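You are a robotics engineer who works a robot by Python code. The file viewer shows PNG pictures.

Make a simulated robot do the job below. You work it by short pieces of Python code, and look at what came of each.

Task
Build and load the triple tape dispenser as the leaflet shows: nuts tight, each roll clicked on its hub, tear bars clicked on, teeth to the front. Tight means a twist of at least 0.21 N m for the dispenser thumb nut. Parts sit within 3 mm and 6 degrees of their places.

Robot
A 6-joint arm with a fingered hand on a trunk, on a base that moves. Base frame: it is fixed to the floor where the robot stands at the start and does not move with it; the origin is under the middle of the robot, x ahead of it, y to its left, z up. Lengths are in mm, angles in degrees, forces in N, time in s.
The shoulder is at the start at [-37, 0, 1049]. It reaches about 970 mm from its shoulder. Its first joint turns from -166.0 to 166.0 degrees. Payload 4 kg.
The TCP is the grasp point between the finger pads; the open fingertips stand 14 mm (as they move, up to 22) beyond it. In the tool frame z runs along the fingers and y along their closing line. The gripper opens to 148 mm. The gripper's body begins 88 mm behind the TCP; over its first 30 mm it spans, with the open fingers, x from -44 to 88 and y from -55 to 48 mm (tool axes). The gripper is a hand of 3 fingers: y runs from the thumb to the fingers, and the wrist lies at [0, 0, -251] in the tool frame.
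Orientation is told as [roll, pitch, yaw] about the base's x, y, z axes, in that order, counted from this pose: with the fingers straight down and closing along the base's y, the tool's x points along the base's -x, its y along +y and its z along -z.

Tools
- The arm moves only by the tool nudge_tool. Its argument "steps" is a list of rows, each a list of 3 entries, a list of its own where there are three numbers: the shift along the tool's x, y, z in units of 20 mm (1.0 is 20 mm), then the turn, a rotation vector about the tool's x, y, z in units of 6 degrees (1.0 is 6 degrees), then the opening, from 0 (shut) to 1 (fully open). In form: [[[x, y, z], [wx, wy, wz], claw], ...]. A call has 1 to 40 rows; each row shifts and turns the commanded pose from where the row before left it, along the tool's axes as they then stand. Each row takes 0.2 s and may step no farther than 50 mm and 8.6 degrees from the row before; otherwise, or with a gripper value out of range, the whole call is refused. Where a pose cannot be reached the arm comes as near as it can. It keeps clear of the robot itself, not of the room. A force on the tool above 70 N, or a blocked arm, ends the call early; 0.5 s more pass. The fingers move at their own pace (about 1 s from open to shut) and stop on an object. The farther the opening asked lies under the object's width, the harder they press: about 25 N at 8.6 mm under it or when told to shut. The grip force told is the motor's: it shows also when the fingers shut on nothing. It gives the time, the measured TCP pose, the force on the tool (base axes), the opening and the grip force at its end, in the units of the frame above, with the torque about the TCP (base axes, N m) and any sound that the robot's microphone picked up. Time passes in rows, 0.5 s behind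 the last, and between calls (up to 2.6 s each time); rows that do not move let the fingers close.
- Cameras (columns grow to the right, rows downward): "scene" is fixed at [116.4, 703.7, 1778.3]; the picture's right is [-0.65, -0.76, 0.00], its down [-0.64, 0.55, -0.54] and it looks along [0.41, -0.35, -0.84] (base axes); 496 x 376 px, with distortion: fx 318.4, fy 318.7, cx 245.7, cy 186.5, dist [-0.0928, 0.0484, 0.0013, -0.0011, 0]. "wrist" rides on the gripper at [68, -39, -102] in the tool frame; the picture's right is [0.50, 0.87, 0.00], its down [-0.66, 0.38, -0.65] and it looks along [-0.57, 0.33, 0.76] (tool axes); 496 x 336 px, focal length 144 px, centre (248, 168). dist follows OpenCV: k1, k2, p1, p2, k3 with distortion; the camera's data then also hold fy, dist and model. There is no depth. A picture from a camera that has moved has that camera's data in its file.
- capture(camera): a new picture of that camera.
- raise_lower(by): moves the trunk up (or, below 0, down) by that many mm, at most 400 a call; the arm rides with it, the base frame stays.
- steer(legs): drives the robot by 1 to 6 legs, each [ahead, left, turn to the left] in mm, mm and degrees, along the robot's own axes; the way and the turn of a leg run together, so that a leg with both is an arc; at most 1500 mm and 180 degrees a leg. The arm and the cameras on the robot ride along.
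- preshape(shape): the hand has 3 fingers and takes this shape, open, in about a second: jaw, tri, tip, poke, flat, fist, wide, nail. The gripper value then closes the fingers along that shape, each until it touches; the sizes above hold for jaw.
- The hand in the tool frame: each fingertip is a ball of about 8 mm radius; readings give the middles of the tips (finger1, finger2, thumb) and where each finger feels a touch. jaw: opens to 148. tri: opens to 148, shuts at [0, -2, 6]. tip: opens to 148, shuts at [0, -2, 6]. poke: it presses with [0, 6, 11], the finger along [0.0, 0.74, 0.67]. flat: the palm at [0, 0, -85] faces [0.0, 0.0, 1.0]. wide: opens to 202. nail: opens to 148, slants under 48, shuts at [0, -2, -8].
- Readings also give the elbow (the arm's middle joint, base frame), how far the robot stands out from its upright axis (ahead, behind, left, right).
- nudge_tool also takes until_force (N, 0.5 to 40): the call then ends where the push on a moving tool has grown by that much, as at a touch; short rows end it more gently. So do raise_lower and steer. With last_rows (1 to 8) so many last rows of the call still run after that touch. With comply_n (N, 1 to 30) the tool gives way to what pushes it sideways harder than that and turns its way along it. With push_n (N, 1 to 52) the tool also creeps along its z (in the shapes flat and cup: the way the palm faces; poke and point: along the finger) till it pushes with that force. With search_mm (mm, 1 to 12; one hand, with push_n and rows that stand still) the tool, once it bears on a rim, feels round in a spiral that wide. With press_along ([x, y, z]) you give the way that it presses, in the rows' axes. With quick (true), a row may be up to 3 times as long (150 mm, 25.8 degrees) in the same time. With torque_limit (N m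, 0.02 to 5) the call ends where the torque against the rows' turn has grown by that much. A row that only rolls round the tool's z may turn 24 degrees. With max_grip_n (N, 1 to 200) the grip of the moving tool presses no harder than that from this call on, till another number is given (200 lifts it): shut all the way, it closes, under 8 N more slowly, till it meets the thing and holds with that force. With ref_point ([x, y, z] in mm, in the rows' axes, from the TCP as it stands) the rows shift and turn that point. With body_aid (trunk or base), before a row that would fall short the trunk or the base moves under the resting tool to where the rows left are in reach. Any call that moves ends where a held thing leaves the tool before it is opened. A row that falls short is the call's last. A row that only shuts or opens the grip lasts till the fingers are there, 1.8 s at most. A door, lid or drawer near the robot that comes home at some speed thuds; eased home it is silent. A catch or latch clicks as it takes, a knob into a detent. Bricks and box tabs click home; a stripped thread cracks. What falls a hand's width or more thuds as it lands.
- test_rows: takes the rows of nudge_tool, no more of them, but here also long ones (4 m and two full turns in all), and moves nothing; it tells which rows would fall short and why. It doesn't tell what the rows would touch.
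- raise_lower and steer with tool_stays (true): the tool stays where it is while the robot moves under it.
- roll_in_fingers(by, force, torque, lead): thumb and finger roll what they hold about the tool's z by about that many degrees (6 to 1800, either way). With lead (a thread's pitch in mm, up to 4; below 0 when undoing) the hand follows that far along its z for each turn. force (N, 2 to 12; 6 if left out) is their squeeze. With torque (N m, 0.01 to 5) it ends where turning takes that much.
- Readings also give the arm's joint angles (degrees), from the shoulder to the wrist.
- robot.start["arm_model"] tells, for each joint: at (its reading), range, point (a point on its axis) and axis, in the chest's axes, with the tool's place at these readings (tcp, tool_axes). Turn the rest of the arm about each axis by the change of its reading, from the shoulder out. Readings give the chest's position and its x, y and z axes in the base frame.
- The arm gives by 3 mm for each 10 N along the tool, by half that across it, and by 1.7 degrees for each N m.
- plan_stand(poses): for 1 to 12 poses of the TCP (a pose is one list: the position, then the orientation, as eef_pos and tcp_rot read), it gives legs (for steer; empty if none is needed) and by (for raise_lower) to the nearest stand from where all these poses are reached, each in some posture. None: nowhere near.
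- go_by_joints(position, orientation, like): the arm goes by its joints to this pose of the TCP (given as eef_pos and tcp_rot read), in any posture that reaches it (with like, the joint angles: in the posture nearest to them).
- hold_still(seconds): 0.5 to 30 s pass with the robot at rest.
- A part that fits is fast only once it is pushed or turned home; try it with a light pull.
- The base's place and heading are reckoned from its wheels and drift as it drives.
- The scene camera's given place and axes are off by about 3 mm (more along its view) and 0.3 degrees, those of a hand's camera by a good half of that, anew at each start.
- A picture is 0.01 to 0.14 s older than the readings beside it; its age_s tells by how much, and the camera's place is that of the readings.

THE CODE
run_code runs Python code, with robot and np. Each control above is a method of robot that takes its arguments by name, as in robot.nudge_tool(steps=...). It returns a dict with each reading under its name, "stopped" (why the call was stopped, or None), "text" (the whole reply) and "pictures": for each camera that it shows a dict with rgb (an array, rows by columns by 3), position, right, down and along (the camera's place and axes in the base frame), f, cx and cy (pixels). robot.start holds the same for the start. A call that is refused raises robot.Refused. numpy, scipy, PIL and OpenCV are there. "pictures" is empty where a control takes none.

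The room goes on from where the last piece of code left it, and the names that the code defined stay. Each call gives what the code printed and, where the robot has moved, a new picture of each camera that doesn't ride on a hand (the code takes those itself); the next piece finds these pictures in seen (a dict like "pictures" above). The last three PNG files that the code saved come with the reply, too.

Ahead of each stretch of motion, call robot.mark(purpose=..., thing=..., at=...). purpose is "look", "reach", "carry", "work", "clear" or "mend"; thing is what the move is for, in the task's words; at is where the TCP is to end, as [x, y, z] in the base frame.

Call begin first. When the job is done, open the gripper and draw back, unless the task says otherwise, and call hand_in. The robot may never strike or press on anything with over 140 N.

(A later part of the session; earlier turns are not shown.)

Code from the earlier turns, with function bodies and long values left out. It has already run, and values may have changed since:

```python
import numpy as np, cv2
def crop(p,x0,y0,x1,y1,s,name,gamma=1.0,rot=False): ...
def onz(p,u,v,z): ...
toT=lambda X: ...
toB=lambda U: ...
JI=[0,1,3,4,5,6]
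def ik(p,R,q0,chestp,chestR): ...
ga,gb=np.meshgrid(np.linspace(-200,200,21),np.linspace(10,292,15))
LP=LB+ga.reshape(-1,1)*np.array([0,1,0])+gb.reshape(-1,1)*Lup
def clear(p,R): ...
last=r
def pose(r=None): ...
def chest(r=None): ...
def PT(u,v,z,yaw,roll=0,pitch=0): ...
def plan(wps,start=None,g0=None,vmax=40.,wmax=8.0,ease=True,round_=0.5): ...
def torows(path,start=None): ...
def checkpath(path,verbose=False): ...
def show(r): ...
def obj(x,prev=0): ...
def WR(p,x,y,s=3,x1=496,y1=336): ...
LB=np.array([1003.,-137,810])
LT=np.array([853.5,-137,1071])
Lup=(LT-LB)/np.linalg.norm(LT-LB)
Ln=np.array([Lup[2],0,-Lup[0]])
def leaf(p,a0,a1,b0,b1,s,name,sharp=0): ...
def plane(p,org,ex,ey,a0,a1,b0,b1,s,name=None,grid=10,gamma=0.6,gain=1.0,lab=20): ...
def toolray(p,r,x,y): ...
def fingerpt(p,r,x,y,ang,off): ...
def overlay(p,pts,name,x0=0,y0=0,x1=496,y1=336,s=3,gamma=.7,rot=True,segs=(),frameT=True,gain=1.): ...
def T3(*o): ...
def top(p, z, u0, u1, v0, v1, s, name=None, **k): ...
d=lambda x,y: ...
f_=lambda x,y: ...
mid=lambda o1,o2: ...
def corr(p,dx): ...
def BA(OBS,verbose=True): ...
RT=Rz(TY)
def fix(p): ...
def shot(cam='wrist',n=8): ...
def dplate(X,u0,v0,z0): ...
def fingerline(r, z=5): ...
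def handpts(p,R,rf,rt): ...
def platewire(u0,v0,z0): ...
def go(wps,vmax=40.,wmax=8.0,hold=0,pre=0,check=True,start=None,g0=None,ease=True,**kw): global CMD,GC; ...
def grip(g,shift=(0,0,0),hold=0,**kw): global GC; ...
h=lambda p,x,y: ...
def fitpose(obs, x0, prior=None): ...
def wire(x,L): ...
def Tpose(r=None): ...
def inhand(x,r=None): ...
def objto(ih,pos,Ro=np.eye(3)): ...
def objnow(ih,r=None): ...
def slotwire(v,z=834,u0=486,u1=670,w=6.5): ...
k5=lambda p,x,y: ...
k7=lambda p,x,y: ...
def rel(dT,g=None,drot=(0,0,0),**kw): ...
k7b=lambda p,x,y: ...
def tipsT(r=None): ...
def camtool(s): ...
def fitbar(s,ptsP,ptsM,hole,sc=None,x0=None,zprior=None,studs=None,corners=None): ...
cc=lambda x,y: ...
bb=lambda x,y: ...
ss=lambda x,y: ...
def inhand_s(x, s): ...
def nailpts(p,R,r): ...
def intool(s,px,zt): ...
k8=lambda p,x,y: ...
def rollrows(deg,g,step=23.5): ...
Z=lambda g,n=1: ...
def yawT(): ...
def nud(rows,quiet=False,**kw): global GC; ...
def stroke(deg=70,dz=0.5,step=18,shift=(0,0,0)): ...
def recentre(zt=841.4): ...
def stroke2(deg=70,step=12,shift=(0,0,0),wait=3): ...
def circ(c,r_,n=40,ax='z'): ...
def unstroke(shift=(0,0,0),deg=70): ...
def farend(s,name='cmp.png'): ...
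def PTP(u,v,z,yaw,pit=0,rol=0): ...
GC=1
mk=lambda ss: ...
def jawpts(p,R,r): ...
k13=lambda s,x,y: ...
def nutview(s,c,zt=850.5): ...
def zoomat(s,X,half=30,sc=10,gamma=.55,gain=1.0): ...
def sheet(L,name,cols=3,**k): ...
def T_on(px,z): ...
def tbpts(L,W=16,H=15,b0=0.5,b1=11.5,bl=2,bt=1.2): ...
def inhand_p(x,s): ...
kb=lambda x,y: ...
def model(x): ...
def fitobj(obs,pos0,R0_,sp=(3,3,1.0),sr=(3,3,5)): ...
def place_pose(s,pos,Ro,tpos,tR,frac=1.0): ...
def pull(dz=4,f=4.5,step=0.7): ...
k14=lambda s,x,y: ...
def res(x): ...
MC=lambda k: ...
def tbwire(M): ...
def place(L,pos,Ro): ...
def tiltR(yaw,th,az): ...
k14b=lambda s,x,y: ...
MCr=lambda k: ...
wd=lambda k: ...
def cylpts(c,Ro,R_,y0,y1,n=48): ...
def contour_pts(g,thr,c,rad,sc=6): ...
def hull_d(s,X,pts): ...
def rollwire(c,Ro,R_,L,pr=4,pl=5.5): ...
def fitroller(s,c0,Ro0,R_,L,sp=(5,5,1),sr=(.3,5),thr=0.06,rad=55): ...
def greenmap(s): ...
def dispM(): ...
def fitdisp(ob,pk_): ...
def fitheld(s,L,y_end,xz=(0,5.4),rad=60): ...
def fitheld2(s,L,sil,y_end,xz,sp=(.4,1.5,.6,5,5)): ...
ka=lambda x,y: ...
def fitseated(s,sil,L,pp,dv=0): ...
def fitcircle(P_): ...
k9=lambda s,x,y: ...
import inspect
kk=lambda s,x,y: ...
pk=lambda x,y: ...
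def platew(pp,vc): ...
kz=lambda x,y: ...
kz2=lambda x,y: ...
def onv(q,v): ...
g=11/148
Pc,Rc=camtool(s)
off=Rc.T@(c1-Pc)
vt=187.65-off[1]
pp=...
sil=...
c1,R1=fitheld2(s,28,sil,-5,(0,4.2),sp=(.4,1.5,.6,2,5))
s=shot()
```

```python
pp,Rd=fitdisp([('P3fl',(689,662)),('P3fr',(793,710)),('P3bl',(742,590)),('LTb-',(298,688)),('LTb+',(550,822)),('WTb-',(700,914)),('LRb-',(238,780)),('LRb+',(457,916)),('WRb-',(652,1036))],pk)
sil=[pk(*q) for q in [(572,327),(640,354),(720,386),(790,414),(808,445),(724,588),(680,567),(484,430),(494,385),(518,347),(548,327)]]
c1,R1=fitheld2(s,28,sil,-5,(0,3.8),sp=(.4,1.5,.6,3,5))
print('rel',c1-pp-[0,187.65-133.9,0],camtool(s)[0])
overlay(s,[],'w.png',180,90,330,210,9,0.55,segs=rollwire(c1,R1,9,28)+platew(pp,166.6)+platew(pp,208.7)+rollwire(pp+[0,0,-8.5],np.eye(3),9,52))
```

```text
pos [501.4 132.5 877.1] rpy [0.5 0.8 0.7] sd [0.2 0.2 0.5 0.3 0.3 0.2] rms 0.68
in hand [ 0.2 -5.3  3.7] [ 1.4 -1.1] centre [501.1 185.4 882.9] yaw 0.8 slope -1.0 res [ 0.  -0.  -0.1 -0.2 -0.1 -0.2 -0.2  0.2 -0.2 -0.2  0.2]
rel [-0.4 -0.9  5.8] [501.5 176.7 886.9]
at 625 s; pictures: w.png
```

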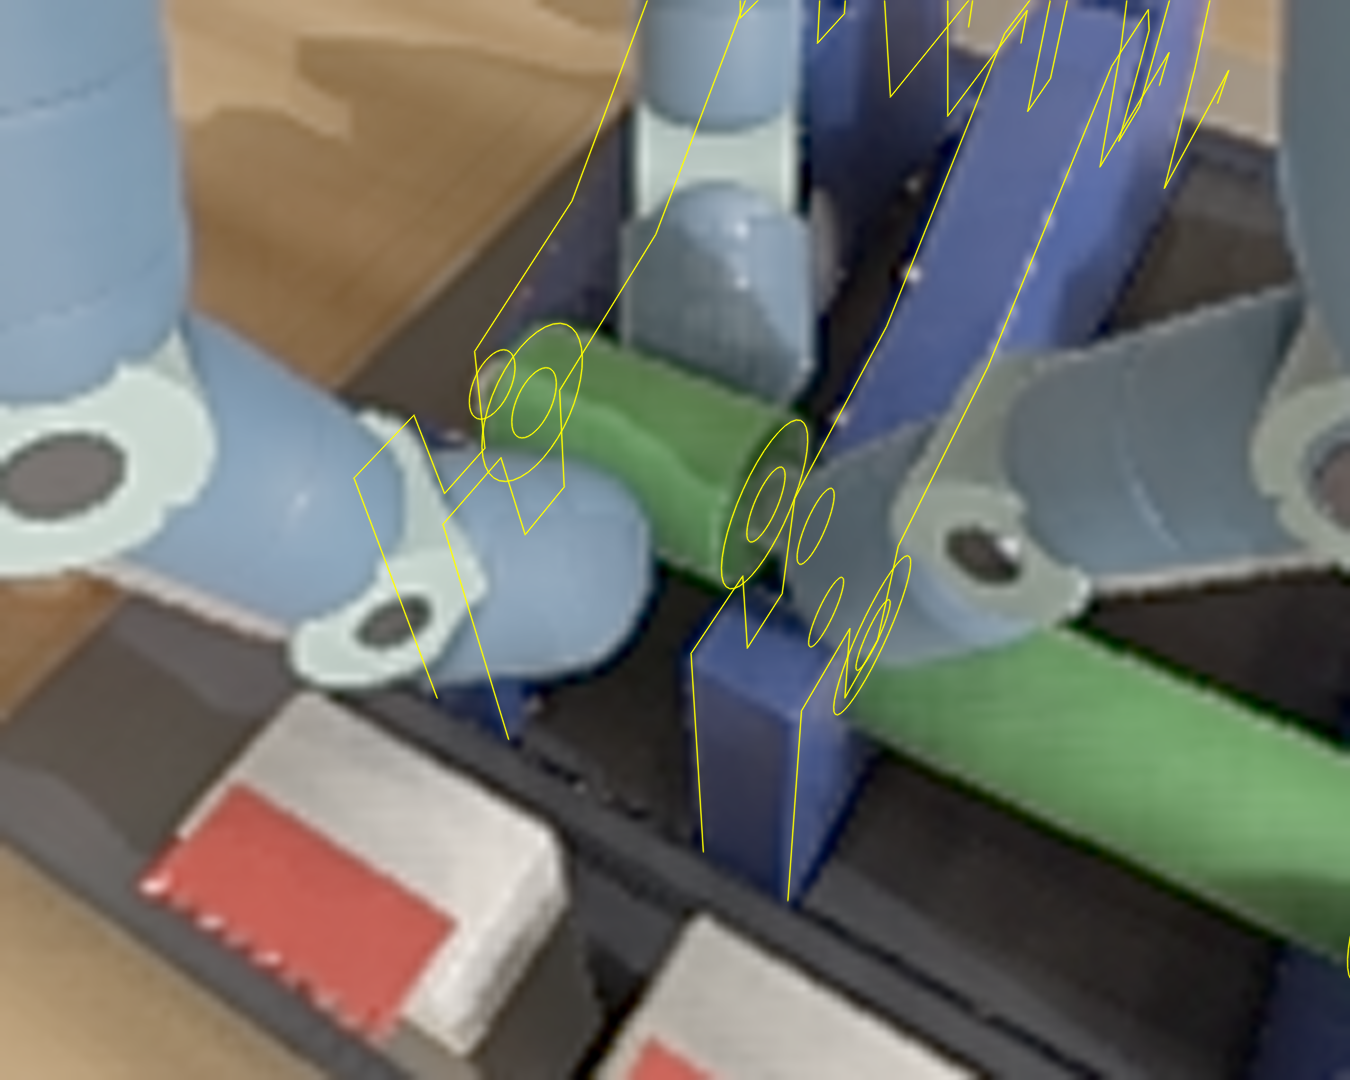

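```python
p,R=pose(); d_=(R.T@toB([0.2,0.9,0.0])/20).tolist()
r=nud([[d_,[0,0,0],g],[[0,0,0],[0,0,0],g],[[0,0,0],[0,0,0],g]]+[[[0,0,0],[0,0,0],29/148]]*3)
s=shot('wrist',16); crop(s,180,90,330,210,9,'w2.png',0.55,True)
```

```text
t 627.1 T: [501.4 179.9 886.4] rpyT [ 0.3  0.1 -0.2] F [ 0.8 -0.8  1.2] M [-0.0, -0.01, 0.05] w 29.0 ff 0.1 q [15.0, 24.3, 0.0, 138.2, 7.2, 12.8, -114.2]
    mean force: [1.3, -0.34, 0.75]
    fingertips: [[16.3, 10.7, 4.8], [-14.2, 9.6, 4.0], [-0.1, -17.3, 2.9]]
    touch: [[9.5, 10.2, 5.7], [-9.0, 9.8, 4.4], [2.9, -14.5, 8.3]]
    joints allow a turn about the tool's z of: [290.0, -60.0]
    stops so far: 1
at 627 s; pictures: scene, w2.png
```

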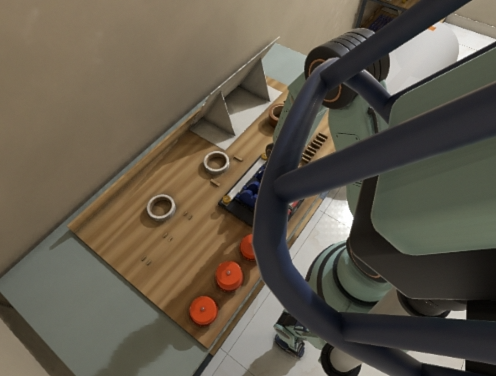

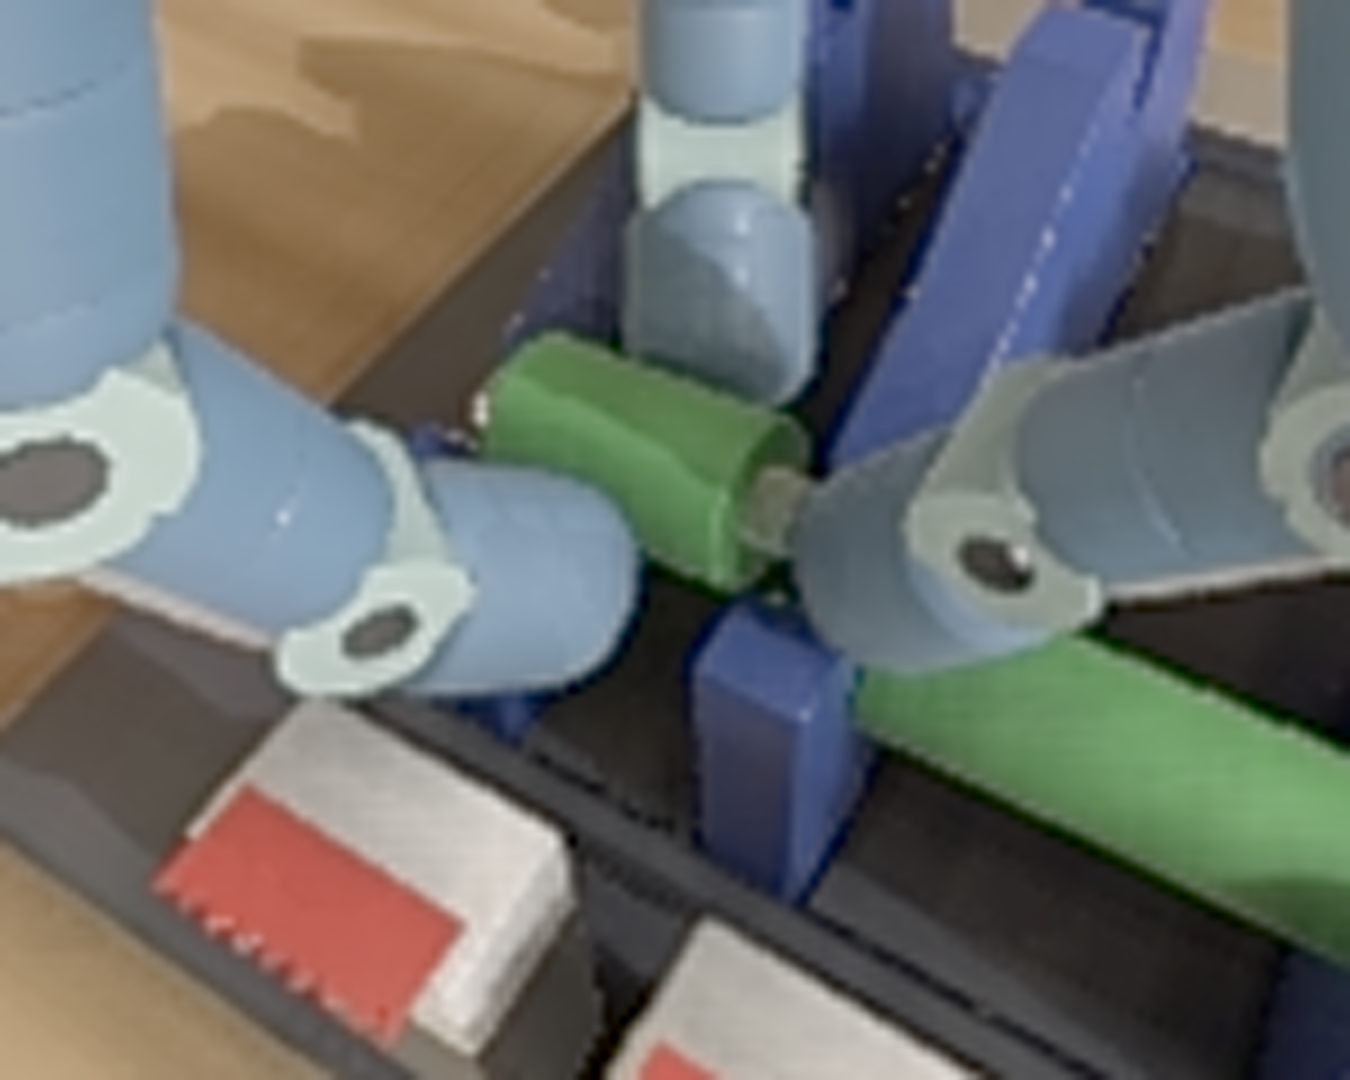

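```python
robot.mark(purpose="clear",thing="narrow roller",at=toB([501.5,179,887]).tolist())
r=grip(36/148,hold=1)
s=shot('wrist',16); crop(s,180,90,330,210,9,'w2.png',0.55,True)
```

```text
t 628.2 T: [501.7 179.8 886.6] rpyT [ 0.3  0.1 -0.3] F [-2.1 -0.7  0.7] M [0.04, -0.06, -0.03] w 35.2 ff 0.0 q [15.0, 24.3, 0.0, 138.3, 7.5, 12.7, -114.5]
    mean force: [0.14, -0.41, 0.39]
    fingertips: [[20.9, 12.1, 4.4], [-19.1, 11.9, 5.5], [0.5, -24.1, 5.5]]
    touch: [-, [-39.3, 24.3, -4.1], -]
    joints allow a turn about the tool's z of: [290.0, -60.0]
    stops so far: 1
at 628 s; pictures: scene, w2.png
```

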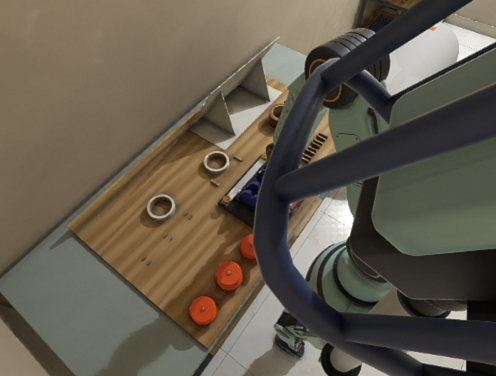

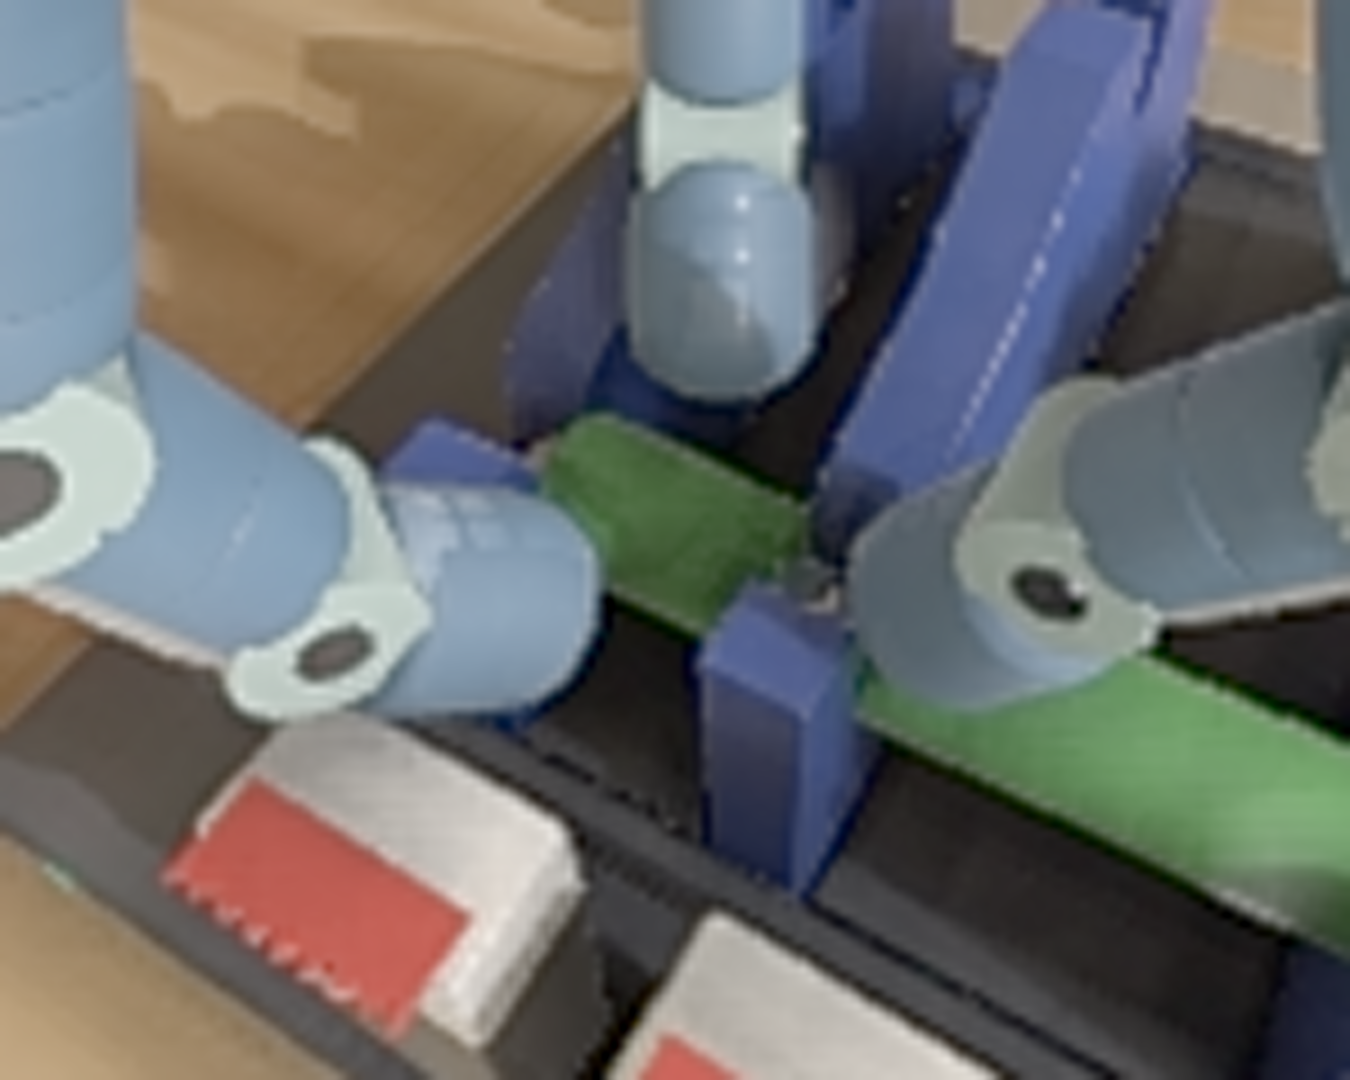

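```python
pp,Rd=fitdisp([('P3fl',(697,660)),('P3fr',(803,712)),('P3bl',(750,586)),('WTb-',(710,912)),('LRb-',(250,776)),('LRb+',(471,915)),('WRb-',(663,1036)),('P4bl',(432,416)),('LTb+',(560,822))],pk)
silN=[pk(*q) for q in [(615,416),(680,447),(740,476),(802,507),(700,635),(650,612),(610,592),(560,438),(585,417)]]
silW=[pk(*q) for q in [(1160,655),(1250,698),(1340,738),(870,722),(1000,783),(1150,858),(1300,932)]]
a=fitseated(s,silN,28,pp,187.65-133.9); b=fitseated(s,silW,52,pp)
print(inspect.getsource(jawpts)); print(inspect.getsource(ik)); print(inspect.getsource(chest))
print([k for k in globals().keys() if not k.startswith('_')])
```

```text
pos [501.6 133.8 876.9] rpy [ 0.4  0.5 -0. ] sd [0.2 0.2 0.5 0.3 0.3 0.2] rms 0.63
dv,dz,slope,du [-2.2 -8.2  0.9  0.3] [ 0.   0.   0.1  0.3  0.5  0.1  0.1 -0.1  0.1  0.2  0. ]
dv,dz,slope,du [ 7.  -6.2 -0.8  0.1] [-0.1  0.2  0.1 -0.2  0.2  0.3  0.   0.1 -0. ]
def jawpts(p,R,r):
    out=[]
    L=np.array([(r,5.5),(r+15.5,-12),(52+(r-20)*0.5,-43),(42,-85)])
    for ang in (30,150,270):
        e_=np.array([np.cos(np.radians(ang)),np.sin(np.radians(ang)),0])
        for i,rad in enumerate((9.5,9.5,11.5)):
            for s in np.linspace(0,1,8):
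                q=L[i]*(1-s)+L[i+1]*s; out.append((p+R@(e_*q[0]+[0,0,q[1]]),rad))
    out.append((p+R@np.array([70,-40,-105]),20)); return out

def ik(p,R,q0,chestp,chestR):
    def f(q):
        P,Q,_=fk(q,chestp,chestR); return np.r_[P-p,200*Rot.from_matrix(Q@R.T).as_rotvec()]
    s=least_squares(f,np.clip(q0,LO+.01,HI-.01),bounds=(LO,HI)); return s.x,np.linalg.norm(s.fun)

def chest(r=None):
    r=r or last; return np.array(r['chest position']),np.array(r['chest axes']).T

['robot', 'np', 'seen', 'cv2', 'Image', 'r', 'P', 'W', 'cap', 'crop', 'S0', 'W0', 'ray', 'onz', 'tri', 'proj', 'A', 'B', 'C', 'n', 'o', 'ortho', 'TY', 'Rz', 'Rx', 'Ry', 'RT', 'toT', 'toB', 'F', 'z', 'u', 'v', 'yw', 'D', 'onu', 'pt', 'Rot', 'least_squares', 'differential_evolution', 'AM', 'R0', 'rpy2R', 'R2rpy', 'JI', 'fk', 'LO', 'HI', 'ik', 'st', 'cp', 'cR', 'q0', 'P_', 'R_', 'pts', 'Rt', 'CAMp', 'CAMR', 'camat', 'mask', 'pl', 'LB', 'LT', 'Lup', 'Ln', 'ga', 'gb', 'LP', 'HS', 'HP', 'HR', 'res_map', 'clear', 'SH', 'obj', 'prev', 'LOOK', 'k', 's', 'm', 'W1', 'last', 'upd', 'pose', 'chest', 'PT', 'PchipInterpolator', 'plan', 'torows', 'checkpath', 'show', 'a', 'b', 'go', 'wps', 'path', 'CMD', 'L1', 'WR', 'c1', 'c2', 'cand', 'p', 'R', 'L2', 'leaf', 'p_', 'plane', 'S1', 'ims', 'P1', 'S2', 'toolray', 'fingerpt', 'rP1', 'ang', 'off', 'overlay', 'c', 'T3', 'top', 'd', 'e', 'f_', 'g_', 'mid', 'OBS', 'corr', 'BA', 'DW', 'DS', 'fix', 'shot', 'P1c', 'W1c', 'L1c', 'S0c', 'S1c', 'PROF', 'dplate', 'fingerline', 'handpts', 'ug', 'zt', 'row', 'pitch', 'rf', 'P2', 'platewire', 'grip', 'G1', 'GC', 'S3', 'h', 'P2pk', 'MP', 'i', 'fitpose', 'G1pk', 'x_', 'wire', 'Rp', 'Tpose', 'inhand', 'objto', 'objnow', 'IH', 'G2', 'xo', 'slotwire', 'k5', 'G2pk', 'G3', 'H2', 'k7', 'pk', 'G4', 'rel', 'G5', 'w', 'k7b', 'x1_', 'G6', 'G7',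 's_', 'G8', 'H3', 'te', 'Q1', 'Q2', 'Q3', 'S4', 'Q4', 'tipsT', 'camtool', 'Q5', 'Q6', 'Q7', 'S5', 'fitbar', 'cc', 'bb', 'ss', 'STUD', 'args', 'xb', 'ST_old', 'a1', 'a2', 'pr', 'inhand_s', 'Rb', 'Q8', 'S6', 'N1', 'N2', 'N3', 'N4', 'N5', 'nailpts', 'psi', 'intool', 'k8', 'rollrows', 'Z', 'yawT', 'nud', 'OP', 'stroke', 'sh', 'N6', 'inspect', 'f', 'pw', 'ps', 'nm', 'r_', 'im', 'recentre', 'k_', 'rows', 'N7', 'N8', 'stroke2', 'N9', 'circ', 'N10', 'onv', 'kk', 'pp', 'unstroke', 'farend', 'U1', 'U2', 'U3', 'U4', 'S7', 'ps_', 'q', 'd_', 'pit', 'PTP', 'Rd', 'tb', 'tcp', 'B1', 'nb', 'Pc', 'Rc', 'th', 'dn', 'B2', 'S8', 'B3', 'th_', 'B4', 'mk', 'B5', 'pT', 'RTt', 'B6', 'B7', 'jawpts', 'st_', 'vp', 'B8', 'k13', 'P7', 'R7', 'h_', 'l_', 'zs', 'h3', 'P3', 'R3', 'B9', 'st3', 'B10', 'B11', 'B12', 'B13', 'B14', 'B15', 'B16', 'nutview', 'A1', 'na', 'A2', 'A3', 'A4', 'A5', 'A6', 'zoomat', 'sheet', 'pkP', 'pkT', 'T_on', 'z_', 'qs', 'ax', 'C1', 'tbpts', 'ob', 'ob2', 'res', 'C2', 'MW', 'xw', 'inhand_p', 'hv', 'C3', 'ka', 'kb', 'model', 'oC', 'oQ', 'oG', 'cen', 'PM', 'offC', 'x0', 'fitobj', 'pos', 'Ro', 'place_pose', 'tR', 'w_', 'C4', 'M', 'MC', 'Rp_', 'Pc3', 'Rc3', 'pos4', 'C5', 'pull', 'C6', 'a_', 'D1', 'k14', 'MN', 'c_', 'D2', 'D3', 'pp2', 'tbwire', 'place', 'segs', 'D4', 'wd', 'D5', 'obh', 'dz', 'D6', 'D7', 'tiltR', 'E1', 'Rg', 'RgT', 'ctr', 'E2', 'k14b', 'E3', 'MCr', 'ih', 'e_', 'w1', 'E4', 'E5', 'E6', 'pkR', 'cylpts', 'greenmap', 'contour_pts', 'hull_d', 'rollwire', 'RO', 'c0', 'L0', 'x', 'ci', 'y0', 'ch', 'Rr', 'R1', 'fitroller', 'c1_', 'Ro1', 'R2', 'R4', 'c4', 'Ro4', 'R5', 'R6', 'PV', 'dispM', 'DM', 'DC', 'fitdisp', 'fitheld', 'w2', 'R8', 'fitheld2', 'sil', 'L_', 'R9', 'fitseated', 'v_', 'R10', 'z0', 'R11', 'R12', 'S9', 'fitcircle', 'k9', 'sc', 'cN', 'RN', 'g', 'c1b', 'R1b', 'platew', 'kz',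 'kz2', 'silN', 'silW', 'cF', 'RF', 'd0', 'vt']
at 628 s; pictures: none, as the robot has not moved
```

```python
print('LB',LB,'LT',LT,'Lup',Lup,'Ln',Ln); print(np.array(LP).shape, np.array(LP).min(0),np.array(LP).max(0))
cp,cR=chest(); q0=np.array(last['joint angles'])[JI]
def tq(pR,q,nm=''):
    q,e=ik(pR[0],pR[1],q,cp,cR); print(nm,q.round(0),round(e,1)); return q
def stand(u,v,z,yaw,tilt,az=90):
    # hand vertical with given yaw, then swung so that it points to azimuth az, tilt deg below level
    return toB([u,v,z]),tiltR(yaw,90-tilt,az)
print(RT.T@stand(0,0,0,180,7)[1])
q=tq(PT(720,-193,838,30),q0,'brown yaw30')
q=tq(PT(720,-193,838,-90),q0,'brown yaw-90')
q=tq(PT(720,-193,900,-90),q,'brown up')
q=tq(PT(600,150,1000,-135),q,'mid')
q=tq(PT(483,454,925,-180),q,'hub above')
q=tq(PT(483,454,858,-180),q,'hub')
for th in (15,30,45,60,83):
    q=tq((toB([483+167*th/83,454+130*th/83,950-90*(th/83)**2]),tiltR(180,th,90)),q,'swing %d'%th)
sc=shot('scene',16); crop(sc,255,90,315,140,18,'sc.png',0.7); crop(sc,180,225,270,335,11,'sc2.png',0.9)
```

```text
LB [1003. -137.  810.] LT [ 853.5 -137.  1071. ] Lup [-0.5  0.   0.9] Ln [0.9 0.  0.5]
(315, 3) [ 853.8 -330.   818.7] [ 995.    70.  1062.7]
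[[ 1.  -0.   0. ]
 [-0.  -0.1  1. ]
 [-0.  -1.  -0.1]]
brown yaw30 [  39.   76.   32.    3.   68. -163.] 0.0
brown yaw-90 [ 39.  76.  32.   3.  68. -43.] 0.0
brown up [ 39.  70.  35.   3.  71. -43.] 0.0
mid [ 15.  17. 117.   2.  40.  26.] 0.0
hub above [-34.  19. 136.  -8.  21. 129.] 0.0
hub [-33.  31. 135. -16.  10. 137.] 0.0
swing 15 [-25.  18. 134.  34.  21.  81.] 0.0
swing 30 [-18.  24. 131.  70.  29.  41.] 0.0
swing 45 [-13.  34. 126.  85.  43.  21.] 0.0
swing 60 [-10.  47. 118.  91.  58.  12.] 0.0
swing 83 [-9. 69. 97. 95. 81.  9.] 0.0
at 628 s; pictures: sc.png, sc2.png
```

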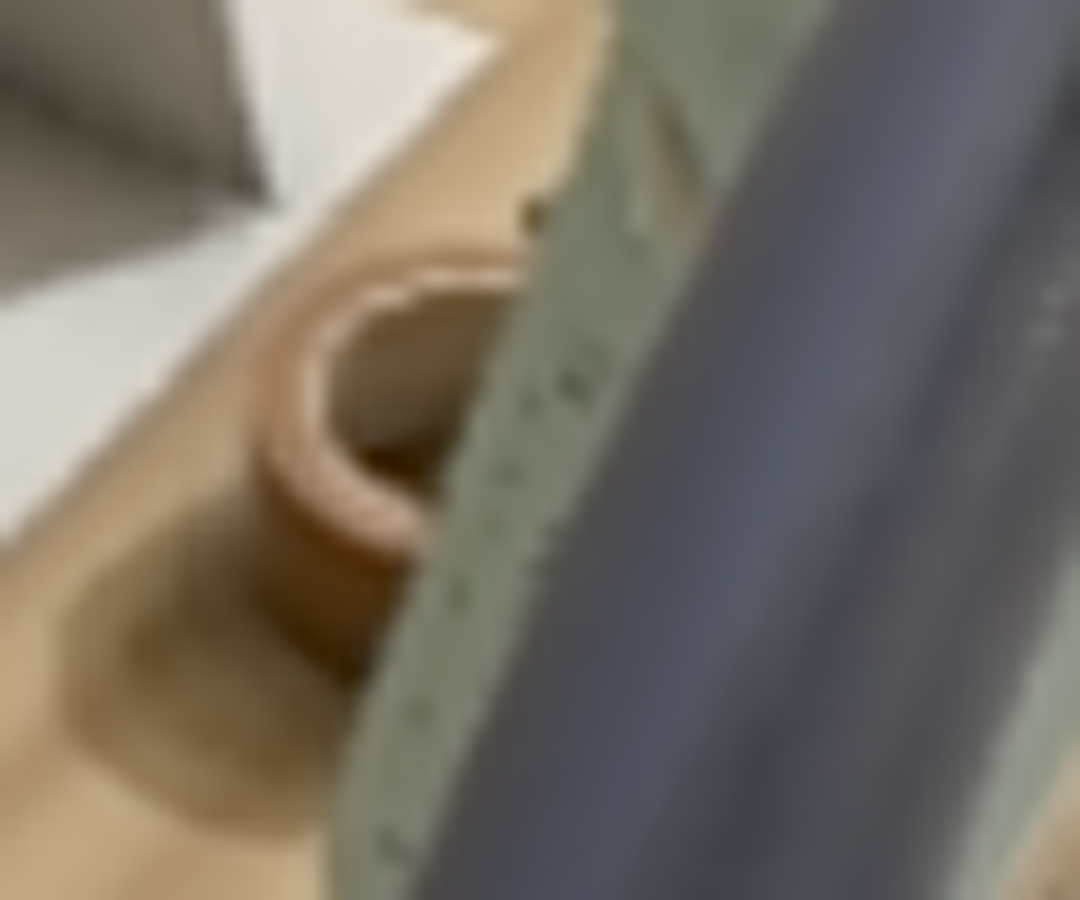

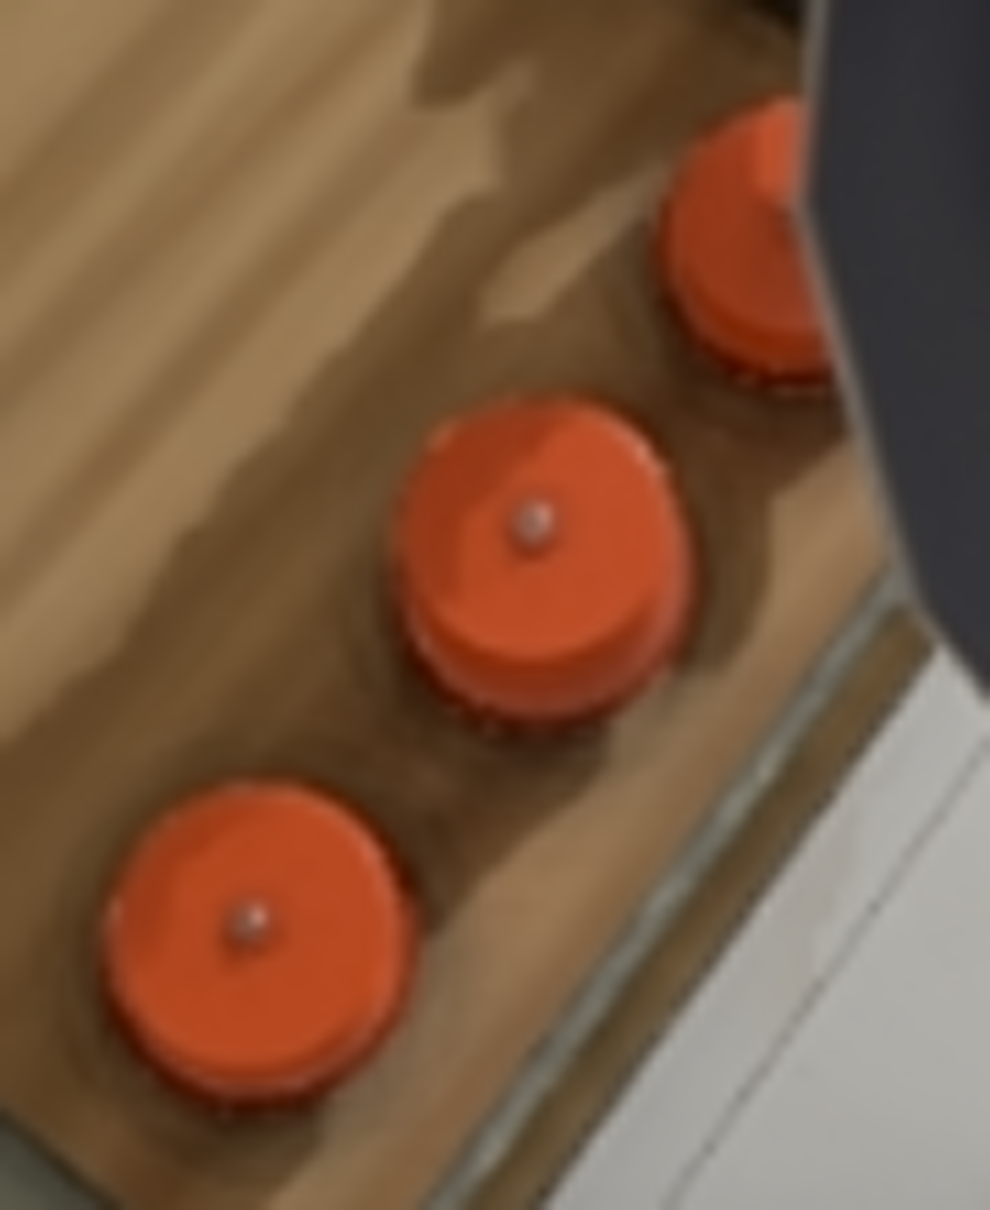

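```python
print(ga,gb)
robot.mark(purpose="reach",thing="brown tape roll",at=toB([720,-193,842]).tolist())
g=126/148
wps=[rel([-2,-1.5,14],34/148),PT(505,170,940,-5)+(40/148,),PT(600,10,958,-45)+(90/148,),PT(700,-165,935,-85)+(g,),PT(716,-190,905,-90)+(g,)]
path=plan(wps,g0=GC,vmax=38); t=robot.test_rows(steps=torows(path)); print(t['text'])
r=go(wps,vmax=38,hold=1)
s=shot(); crop(s,0,0,496,336,3,'w.png',0.6,True)
```

```text
[[-200. -180. -160. -140. -120. -100.  -80.  -60.  -40.  -20.    0.   20.
    40.   60.   80.  100.  120.  140.  160.  180.  200.]
 [-200. -180. -160. -140. -120. -100.  -80.  -60.  -40.  -20.    0.   20.
    40.   60.   80.  100.  120.  140.  160.  180.  200.]
 [-200. -180. -160. -140. -120. -100.  -80.  -60.  -40.  -20.    0.   20.
    40.   60.   80.  100.  120.  140.  160.  180.  200.]
 [-200. -180. -160. -140. -120. -100.  -80.  -60.  -40.  -20.    0.   20.
    40.   60.   80.  100.  120.  140.  160.  180.  200.]
 [-200. -180. -160. -140. -120. -100.  -80.  -60.  -40.  -20.    0.   20.
    40.   60.   80.  100.  120.  140.  160.  180.  200.]
 [-200. -180. -160. -140. -120. -100.  -80.  -60.  -40.  -20.    0.   20.
    40.   60.   80.  100.  120.  140.  160.  180.  200.]
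 [-200. -180. -160. -140. -120. -100.  -80.  -60.  -40.  -20.    0.   20.
    40.   60.   80.  100.  120.  140.  160.  180.  200.]
 [-200. -180. -160. -140. -120. -100.  -80.  -60.  -40.  -20.    0.   20.
    40.   60.   80.  100.  120.  140.  160.  180.  200.]
 [-200. -180. -160. -140. -120. -100.  -80.  -60.  -40.  -20.    0.   20.
    40.   60.   80.  100.  120.  140.  160.  180.  200.]
 [-200. -180. -160. -140. -120. -100.  -80.  -60.  -40.  -20.    0.   20.
    40.   60.   80.  100.  120.  140.  160.  180.  200.]
 [-200. -180. -160. -140. -120. -100.  -80.  -60.  -40.  -20.    0.   20.
    40.   60.   80.  100.  120.  140.  160.  180.  200.]
 [-200. -180. -160. -140. -120. -100.  -80.  -60.  -40.  -20.    0.   20.
    40.   60.   80.  100.  120.  140.  160.  180.  200.]
 [-200. -180. -160. -140. -120. -100.  -80.  -60.  -40.  -20.    0.   20.
    40.   60.   80.  100.  120.  140.  160.  180.  200.]
 [-200. -180. -160. -140. -120. -100.  -80.  -60.  -40.  -20.    0.   20.
    40.   60.   80.  100.  120.  140.  160.  180.  200.]
 [-200. -180. -160. -140. -120. -100.  -80.  -60.  -40.  -20.    0.   20.
    40.   60.   80.  100.  120.  140.  160.  180.  200.]] [[ 10.   10.   10.   10.   10.   10.   10.   10.   10.   10.   10.   10.
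   10.   10.   10.   10.   10.   10.   10.   10.   10. ]
 [ 30.1  30.1  30.1  30.1  30.1  30.1  30.1  30.1  30.1  30.1  30.1  30.1
   30.1  30.1  30.1  30.1  30.1  30.1  30.1  30.1  30.1]
 [ 50.3  50.3  50.3  50.3  50.3  50.3  50.3  50.3  50.3  50.3  50.3  50.3
   50.3  50.3  50.3  50.3  50.3  50.3  50.3  50.3  50.3]
 [ 70.4  70.4  70.4  70.4  70.4  70.4  70.4  70.4  70.4  70.4  70.4  70.4
   70.4  70.4  70.4  70.4  70.4  70.4  70.4  70.4  70.4]
 [ 90.6  90.6  90.6  90.6  90.6  90.6  90.6  90.6  90.6  90.6  90.6  90.6
   90.6  90.6  90.6  90.6  90.6  90.6  90.6  90.6  90.6]
 [110.7 110.7 110.7 110.7 110.7 110.7 110.7 110.7 110.7 110.7 110.7 110.7
  110.7 110.7 110.7 110.7 110.7 110.7 110.7 110.7 110.7]
 [130.9 130.9 130.9 130.9 130.9 130.9 130.9 130.9 130.9 130.9 130.9 130.9
  130.9 130.9 130.9 130.9 130.9 130.9 130.9 130.9 130.9]
 [151.  151.  151.  151.  151.  151.  151.  151.  151.  151.  151.  151.
  151.  151.  151.  151.  151.  151.  151.  151.  151. ]
 [171.1 171.1 171.1 171.1 171.1 171.1 171.1 171.1 171.1 171.1 171.1 171.1
  171.1 171.1 171.1 171.1 171.1 171.1 171.1 171.1 171.1]
 [191.3 191.3 191.3 191.3 191.3 191.3 191.3 191.3 191.3 191.3 191.3 191.3
  191.3 191.3 191.3 191.3 191.3 191.3 191.3 191.3 191.3]
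 [211.4 211.4 211.4 211.4 211.4 211.4 211.4 211.4 211.4 211.4 211.4 211.4
  211.4 211.4 211.4 211.4 211.4 211.4 211.4 211.4 211.4]
 [231.6 231.6 231.6 231.6 231.6 231.6 231.6 231.6 231.6 231.6 231.6 231.6
  231.6 231.6 231.6 231.6 231.6 231.6 231.6 231.6 231.6]
 [251.7 251.7 251.7 251.7 251.7 251.7 251.7 251.7 251.7 251.7 251.7 251.7
  251.7 251.7 251.7 251.7 251.7 251.7 251.7 251.7 251.7]
 [271.9 271.9 271.9 271.9 271.9 271.9 271.9 271.9 271.9 271.9 271.9 271.9
  271.9 271.9 271.9 271.9 271.9 271.9 271.9 271.9 271.9]
 [292.  292.  292.  292.  292.  292.  292.  292.  292.  292.  292.  292.
  292.  292.  292.  292.  292.  292.  292.  292.  292. ]]
every row is in reach
fingertips at the last pose, as now bent (base frame): [[749.0, 2.0, 901.0], [758.0, -37.0, 901.0], [718.0, -27.0, 900.0]]
rows 14 ik err 0.0 qmin [  15.7   15.6   39.     3.5   16.1 -112.7] qmax [ 39.2  67.6 138.6   5.8  69.5 -42.8]
t 631.6 T: [ 716.7 -188.1  904.8] rpyT [  0.2   0.1 -90.1] F [-0.2 -0.3 -0.5] M [0.04, -0.01, -0.03] w 124.3 ff 0.0 q [39.1, 67.8, 0.0, 38.4, 3.7, 69.8, -42.8]
    fingertips: [[60.9, 34.4, 6.5], [-62.0, 35.1, 6.0], [0.4, -71.7, 6.6]]
    joints allow a turn about the tool's z of: [210.0, -130.0]
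    stops so far: 1
at 632 s; pictures: scene, w.png
```

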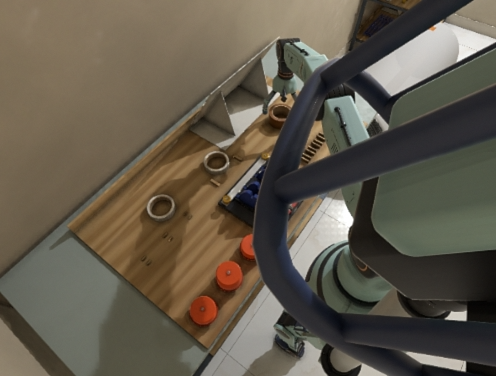

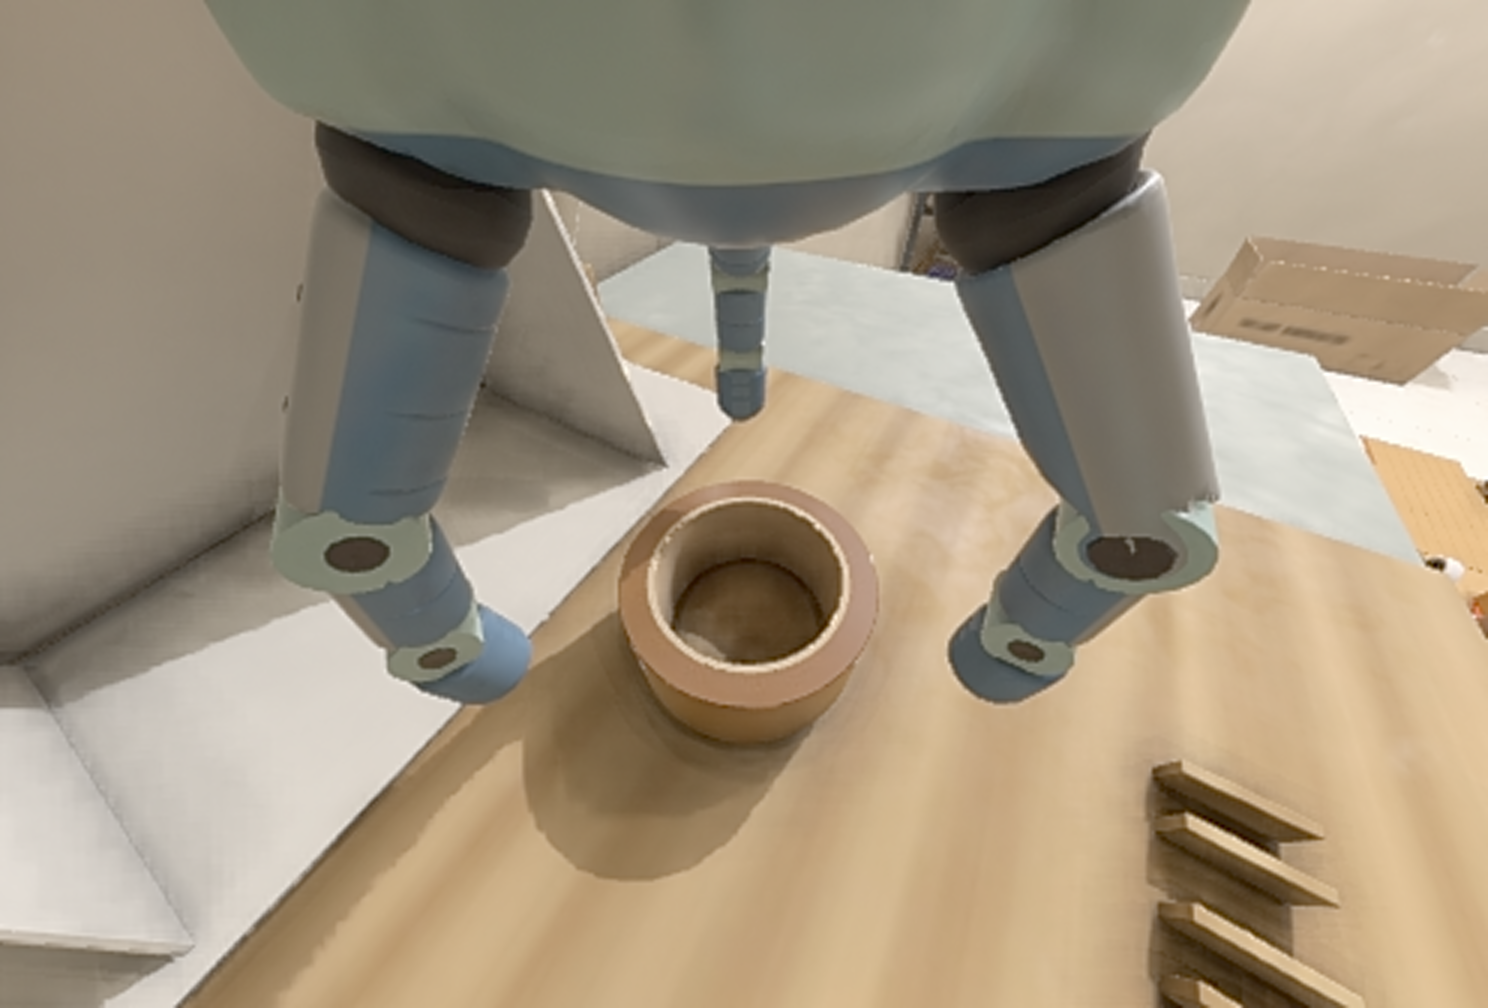

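```python
s=shot('wrist',16); BR1=s
crop(s,190,80,302,185,11,'w.png',0.8,True)
```

```text
at 632 s; pictures: w.png
```

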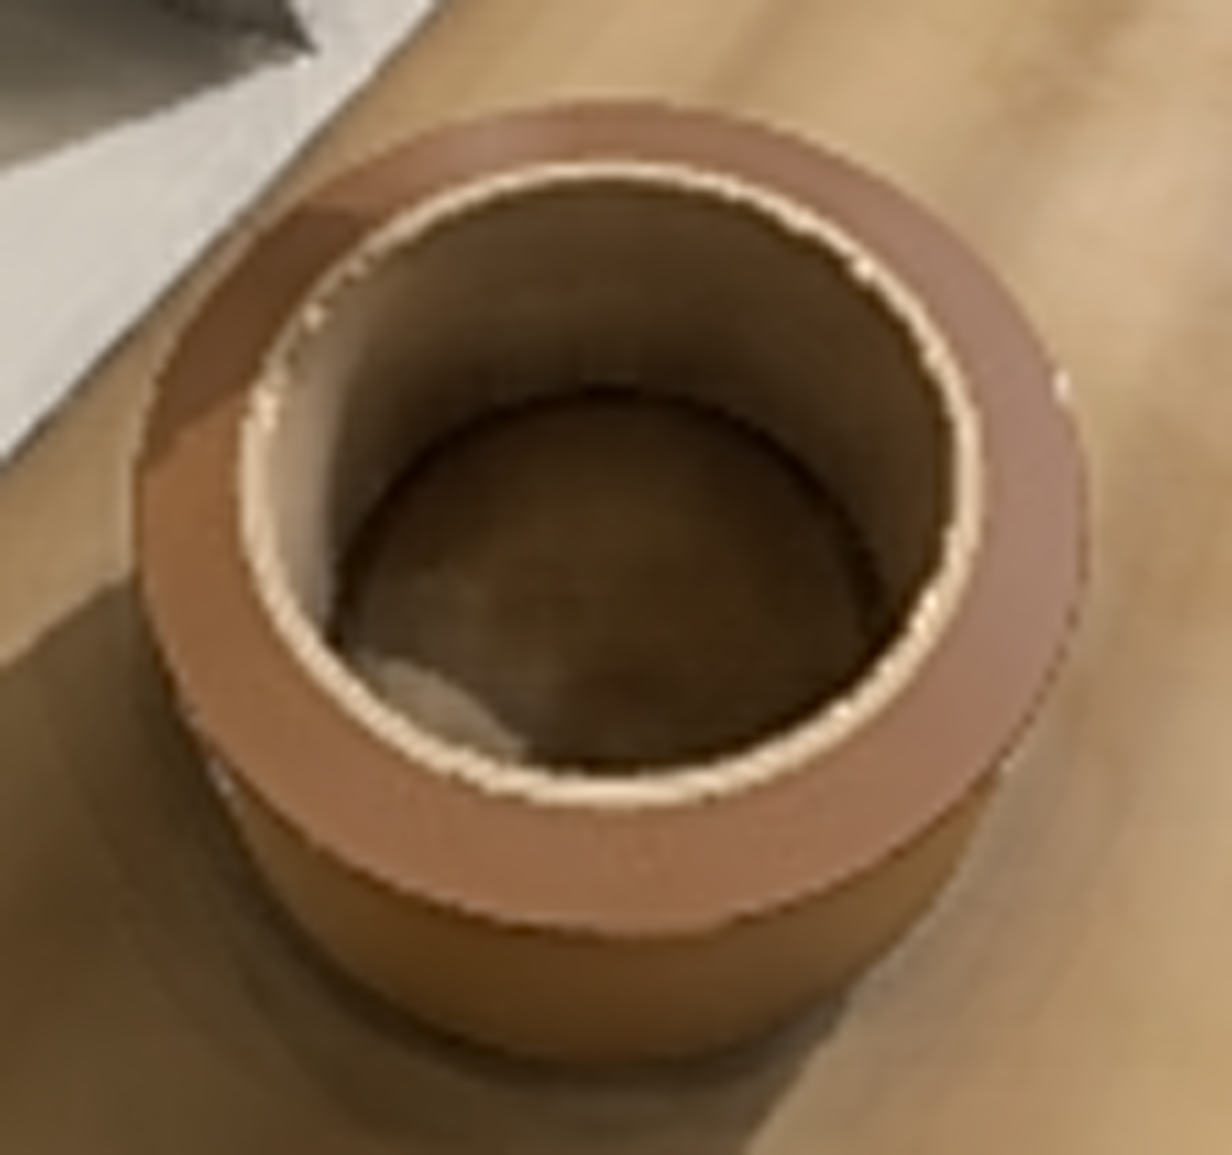

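```python
kb_=lambda x,y:WR(s,x,y,11,302,185)
outer=[(615,98),(400,140),(250,240),(160,380),(137,520),(175,680),(300,830),(450,910),(620,938),(800,902),(950,810),(1050,680),(1090,520),(1060,365),(960,232),(800,132)]
inner=[(610,181),(450,212),(320,320),(264,470),(300,610),(420,725),(610,778),(800,725),(915,605),(958,470),(915,330),(790,225)]
innerb=[(610,392),(480,420),(370,525),(760,435),(860,545)]
outerb=[(610,1063),(450,1030),(330,945),(780,1020),(900,930)]
def circz(L,z,k=kb_): return fitcircle([toT(onz(*k(*q),z)) for q in L])
for z in (853,855,857,859): print(z,circz(outer,z),circz(inner,z))
print(circz(innerb,809),circz(outerb,809)); print(camtool(s)[0])
```

```text
853 (array([ 723.2, -208. ]), np.float64(53.2760329016674), np.float64(0.3572275652905077)) (array([ 723.3, -207.8]), np.float64(38.7258609344174), np.float64(0.7133207178554599))
855 (array([ 722.6, -206.9]), np.float64(52.58820614323281), np.float64(0.3526155349921467)) (array([ 722.6, -206.7]), np.float64(38.225885956121566), np.float64(0.7041113032213389))
857 (array([ 722. , -205.8]), np.float64(51.90037938481473), np.float64(0.3480035046756029)) (array([ 722. , -205.6]), np.float64(37.72591097783283), np.float64(0.6949018885946003))
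859 (array([ 721.4, -204.7]), np.float64(51.2125526263937), np.float64(0.3433914743629387)) (array([ 721.4, -204.5]), np.float64(37.22593599952852), np.float64(0.6856924739522654))
(array([ 722.4, -206.9]), np.float64(36.41592455154405), np.float64(0.21328619735244558)) (array([ 721.1, -203.4]), np.float64(49.35857852527625), np.float64(0.2071060033598613))
[ 716.7 -189.6  906.2]
at 632 s; pictures: none, as the robot has not moved
```

```python
g=122/148
wps=[rel([5.0,-15.5,-24],g),rel([5.3,-16.2,-62.5],g)]
path=plan(wps,g0=GC,vmax=14); t=robot.test_rows(steps=torows(path)); print(t['text']); checkpath(path)
```

```text
every row is in reach
fingertips at the last pose, as now bent (base frame): [[771.0, 31.0, 837.0], [799.0, -88.0, 837.0], [682.0, -52.0, 837.0]]
rows 6 ik err 0.0 qmin [ 39.4  69.4  22.9   3.6  70.4 -43.1] qmax [ 39.7  80.3  36.2   3.7  73.4 -42.9]
at 632 s; pictures: scene
```

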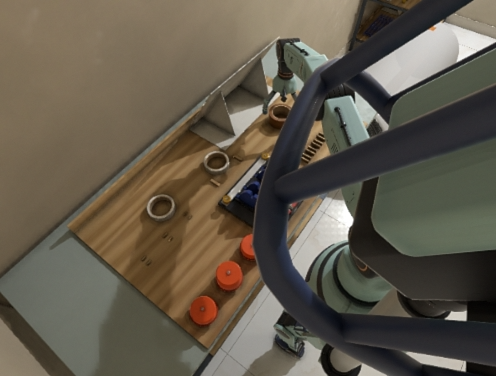

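```python
robot.mark(purpose="reach",thing="brown tape roll",at=toB([722,-205.8,843]).tolist())
r=go(wps,vmax=14,hold=1,until_force=5)
s=shot('wrist',12); print(camtool(s)[0])
overlay(s,[],'w.png',160,70,340,230,7,0.8,segs=[circ([722,-205.8,857],52),circ([722,-205.8,857],38)])
```

```text
rows 6 ik err 0.0 qmin [ 39.4  69.4  22.9   3.6  70.4 -43.1] qmax [ 39.7  80.3  36.2   3.7  73.4 -42.9]
t 634.7 T: [ 724.  -205.   842.7] rpyT [  0.1   0.1 -89.8] F [ 0.8 -0.1 -0.8] M [-0.02, 0.06, -0.02] w 121.7 ff 0.0 q [39.5, 82.0, 0.0, 19.1, 3.6, 74.9, -43.0]
    fingertips: [[59.8, 34.9, 5.1], [-60.3, 35.1, 6.7], [0.0, -69.2, 6.1]]
    joints allow a turn about the tool's z of: [210.0, -130.0]
    stops so far: 1
[ 722.6 -206.7  844.2]
at 635 s; pictures: scene, w.png
```

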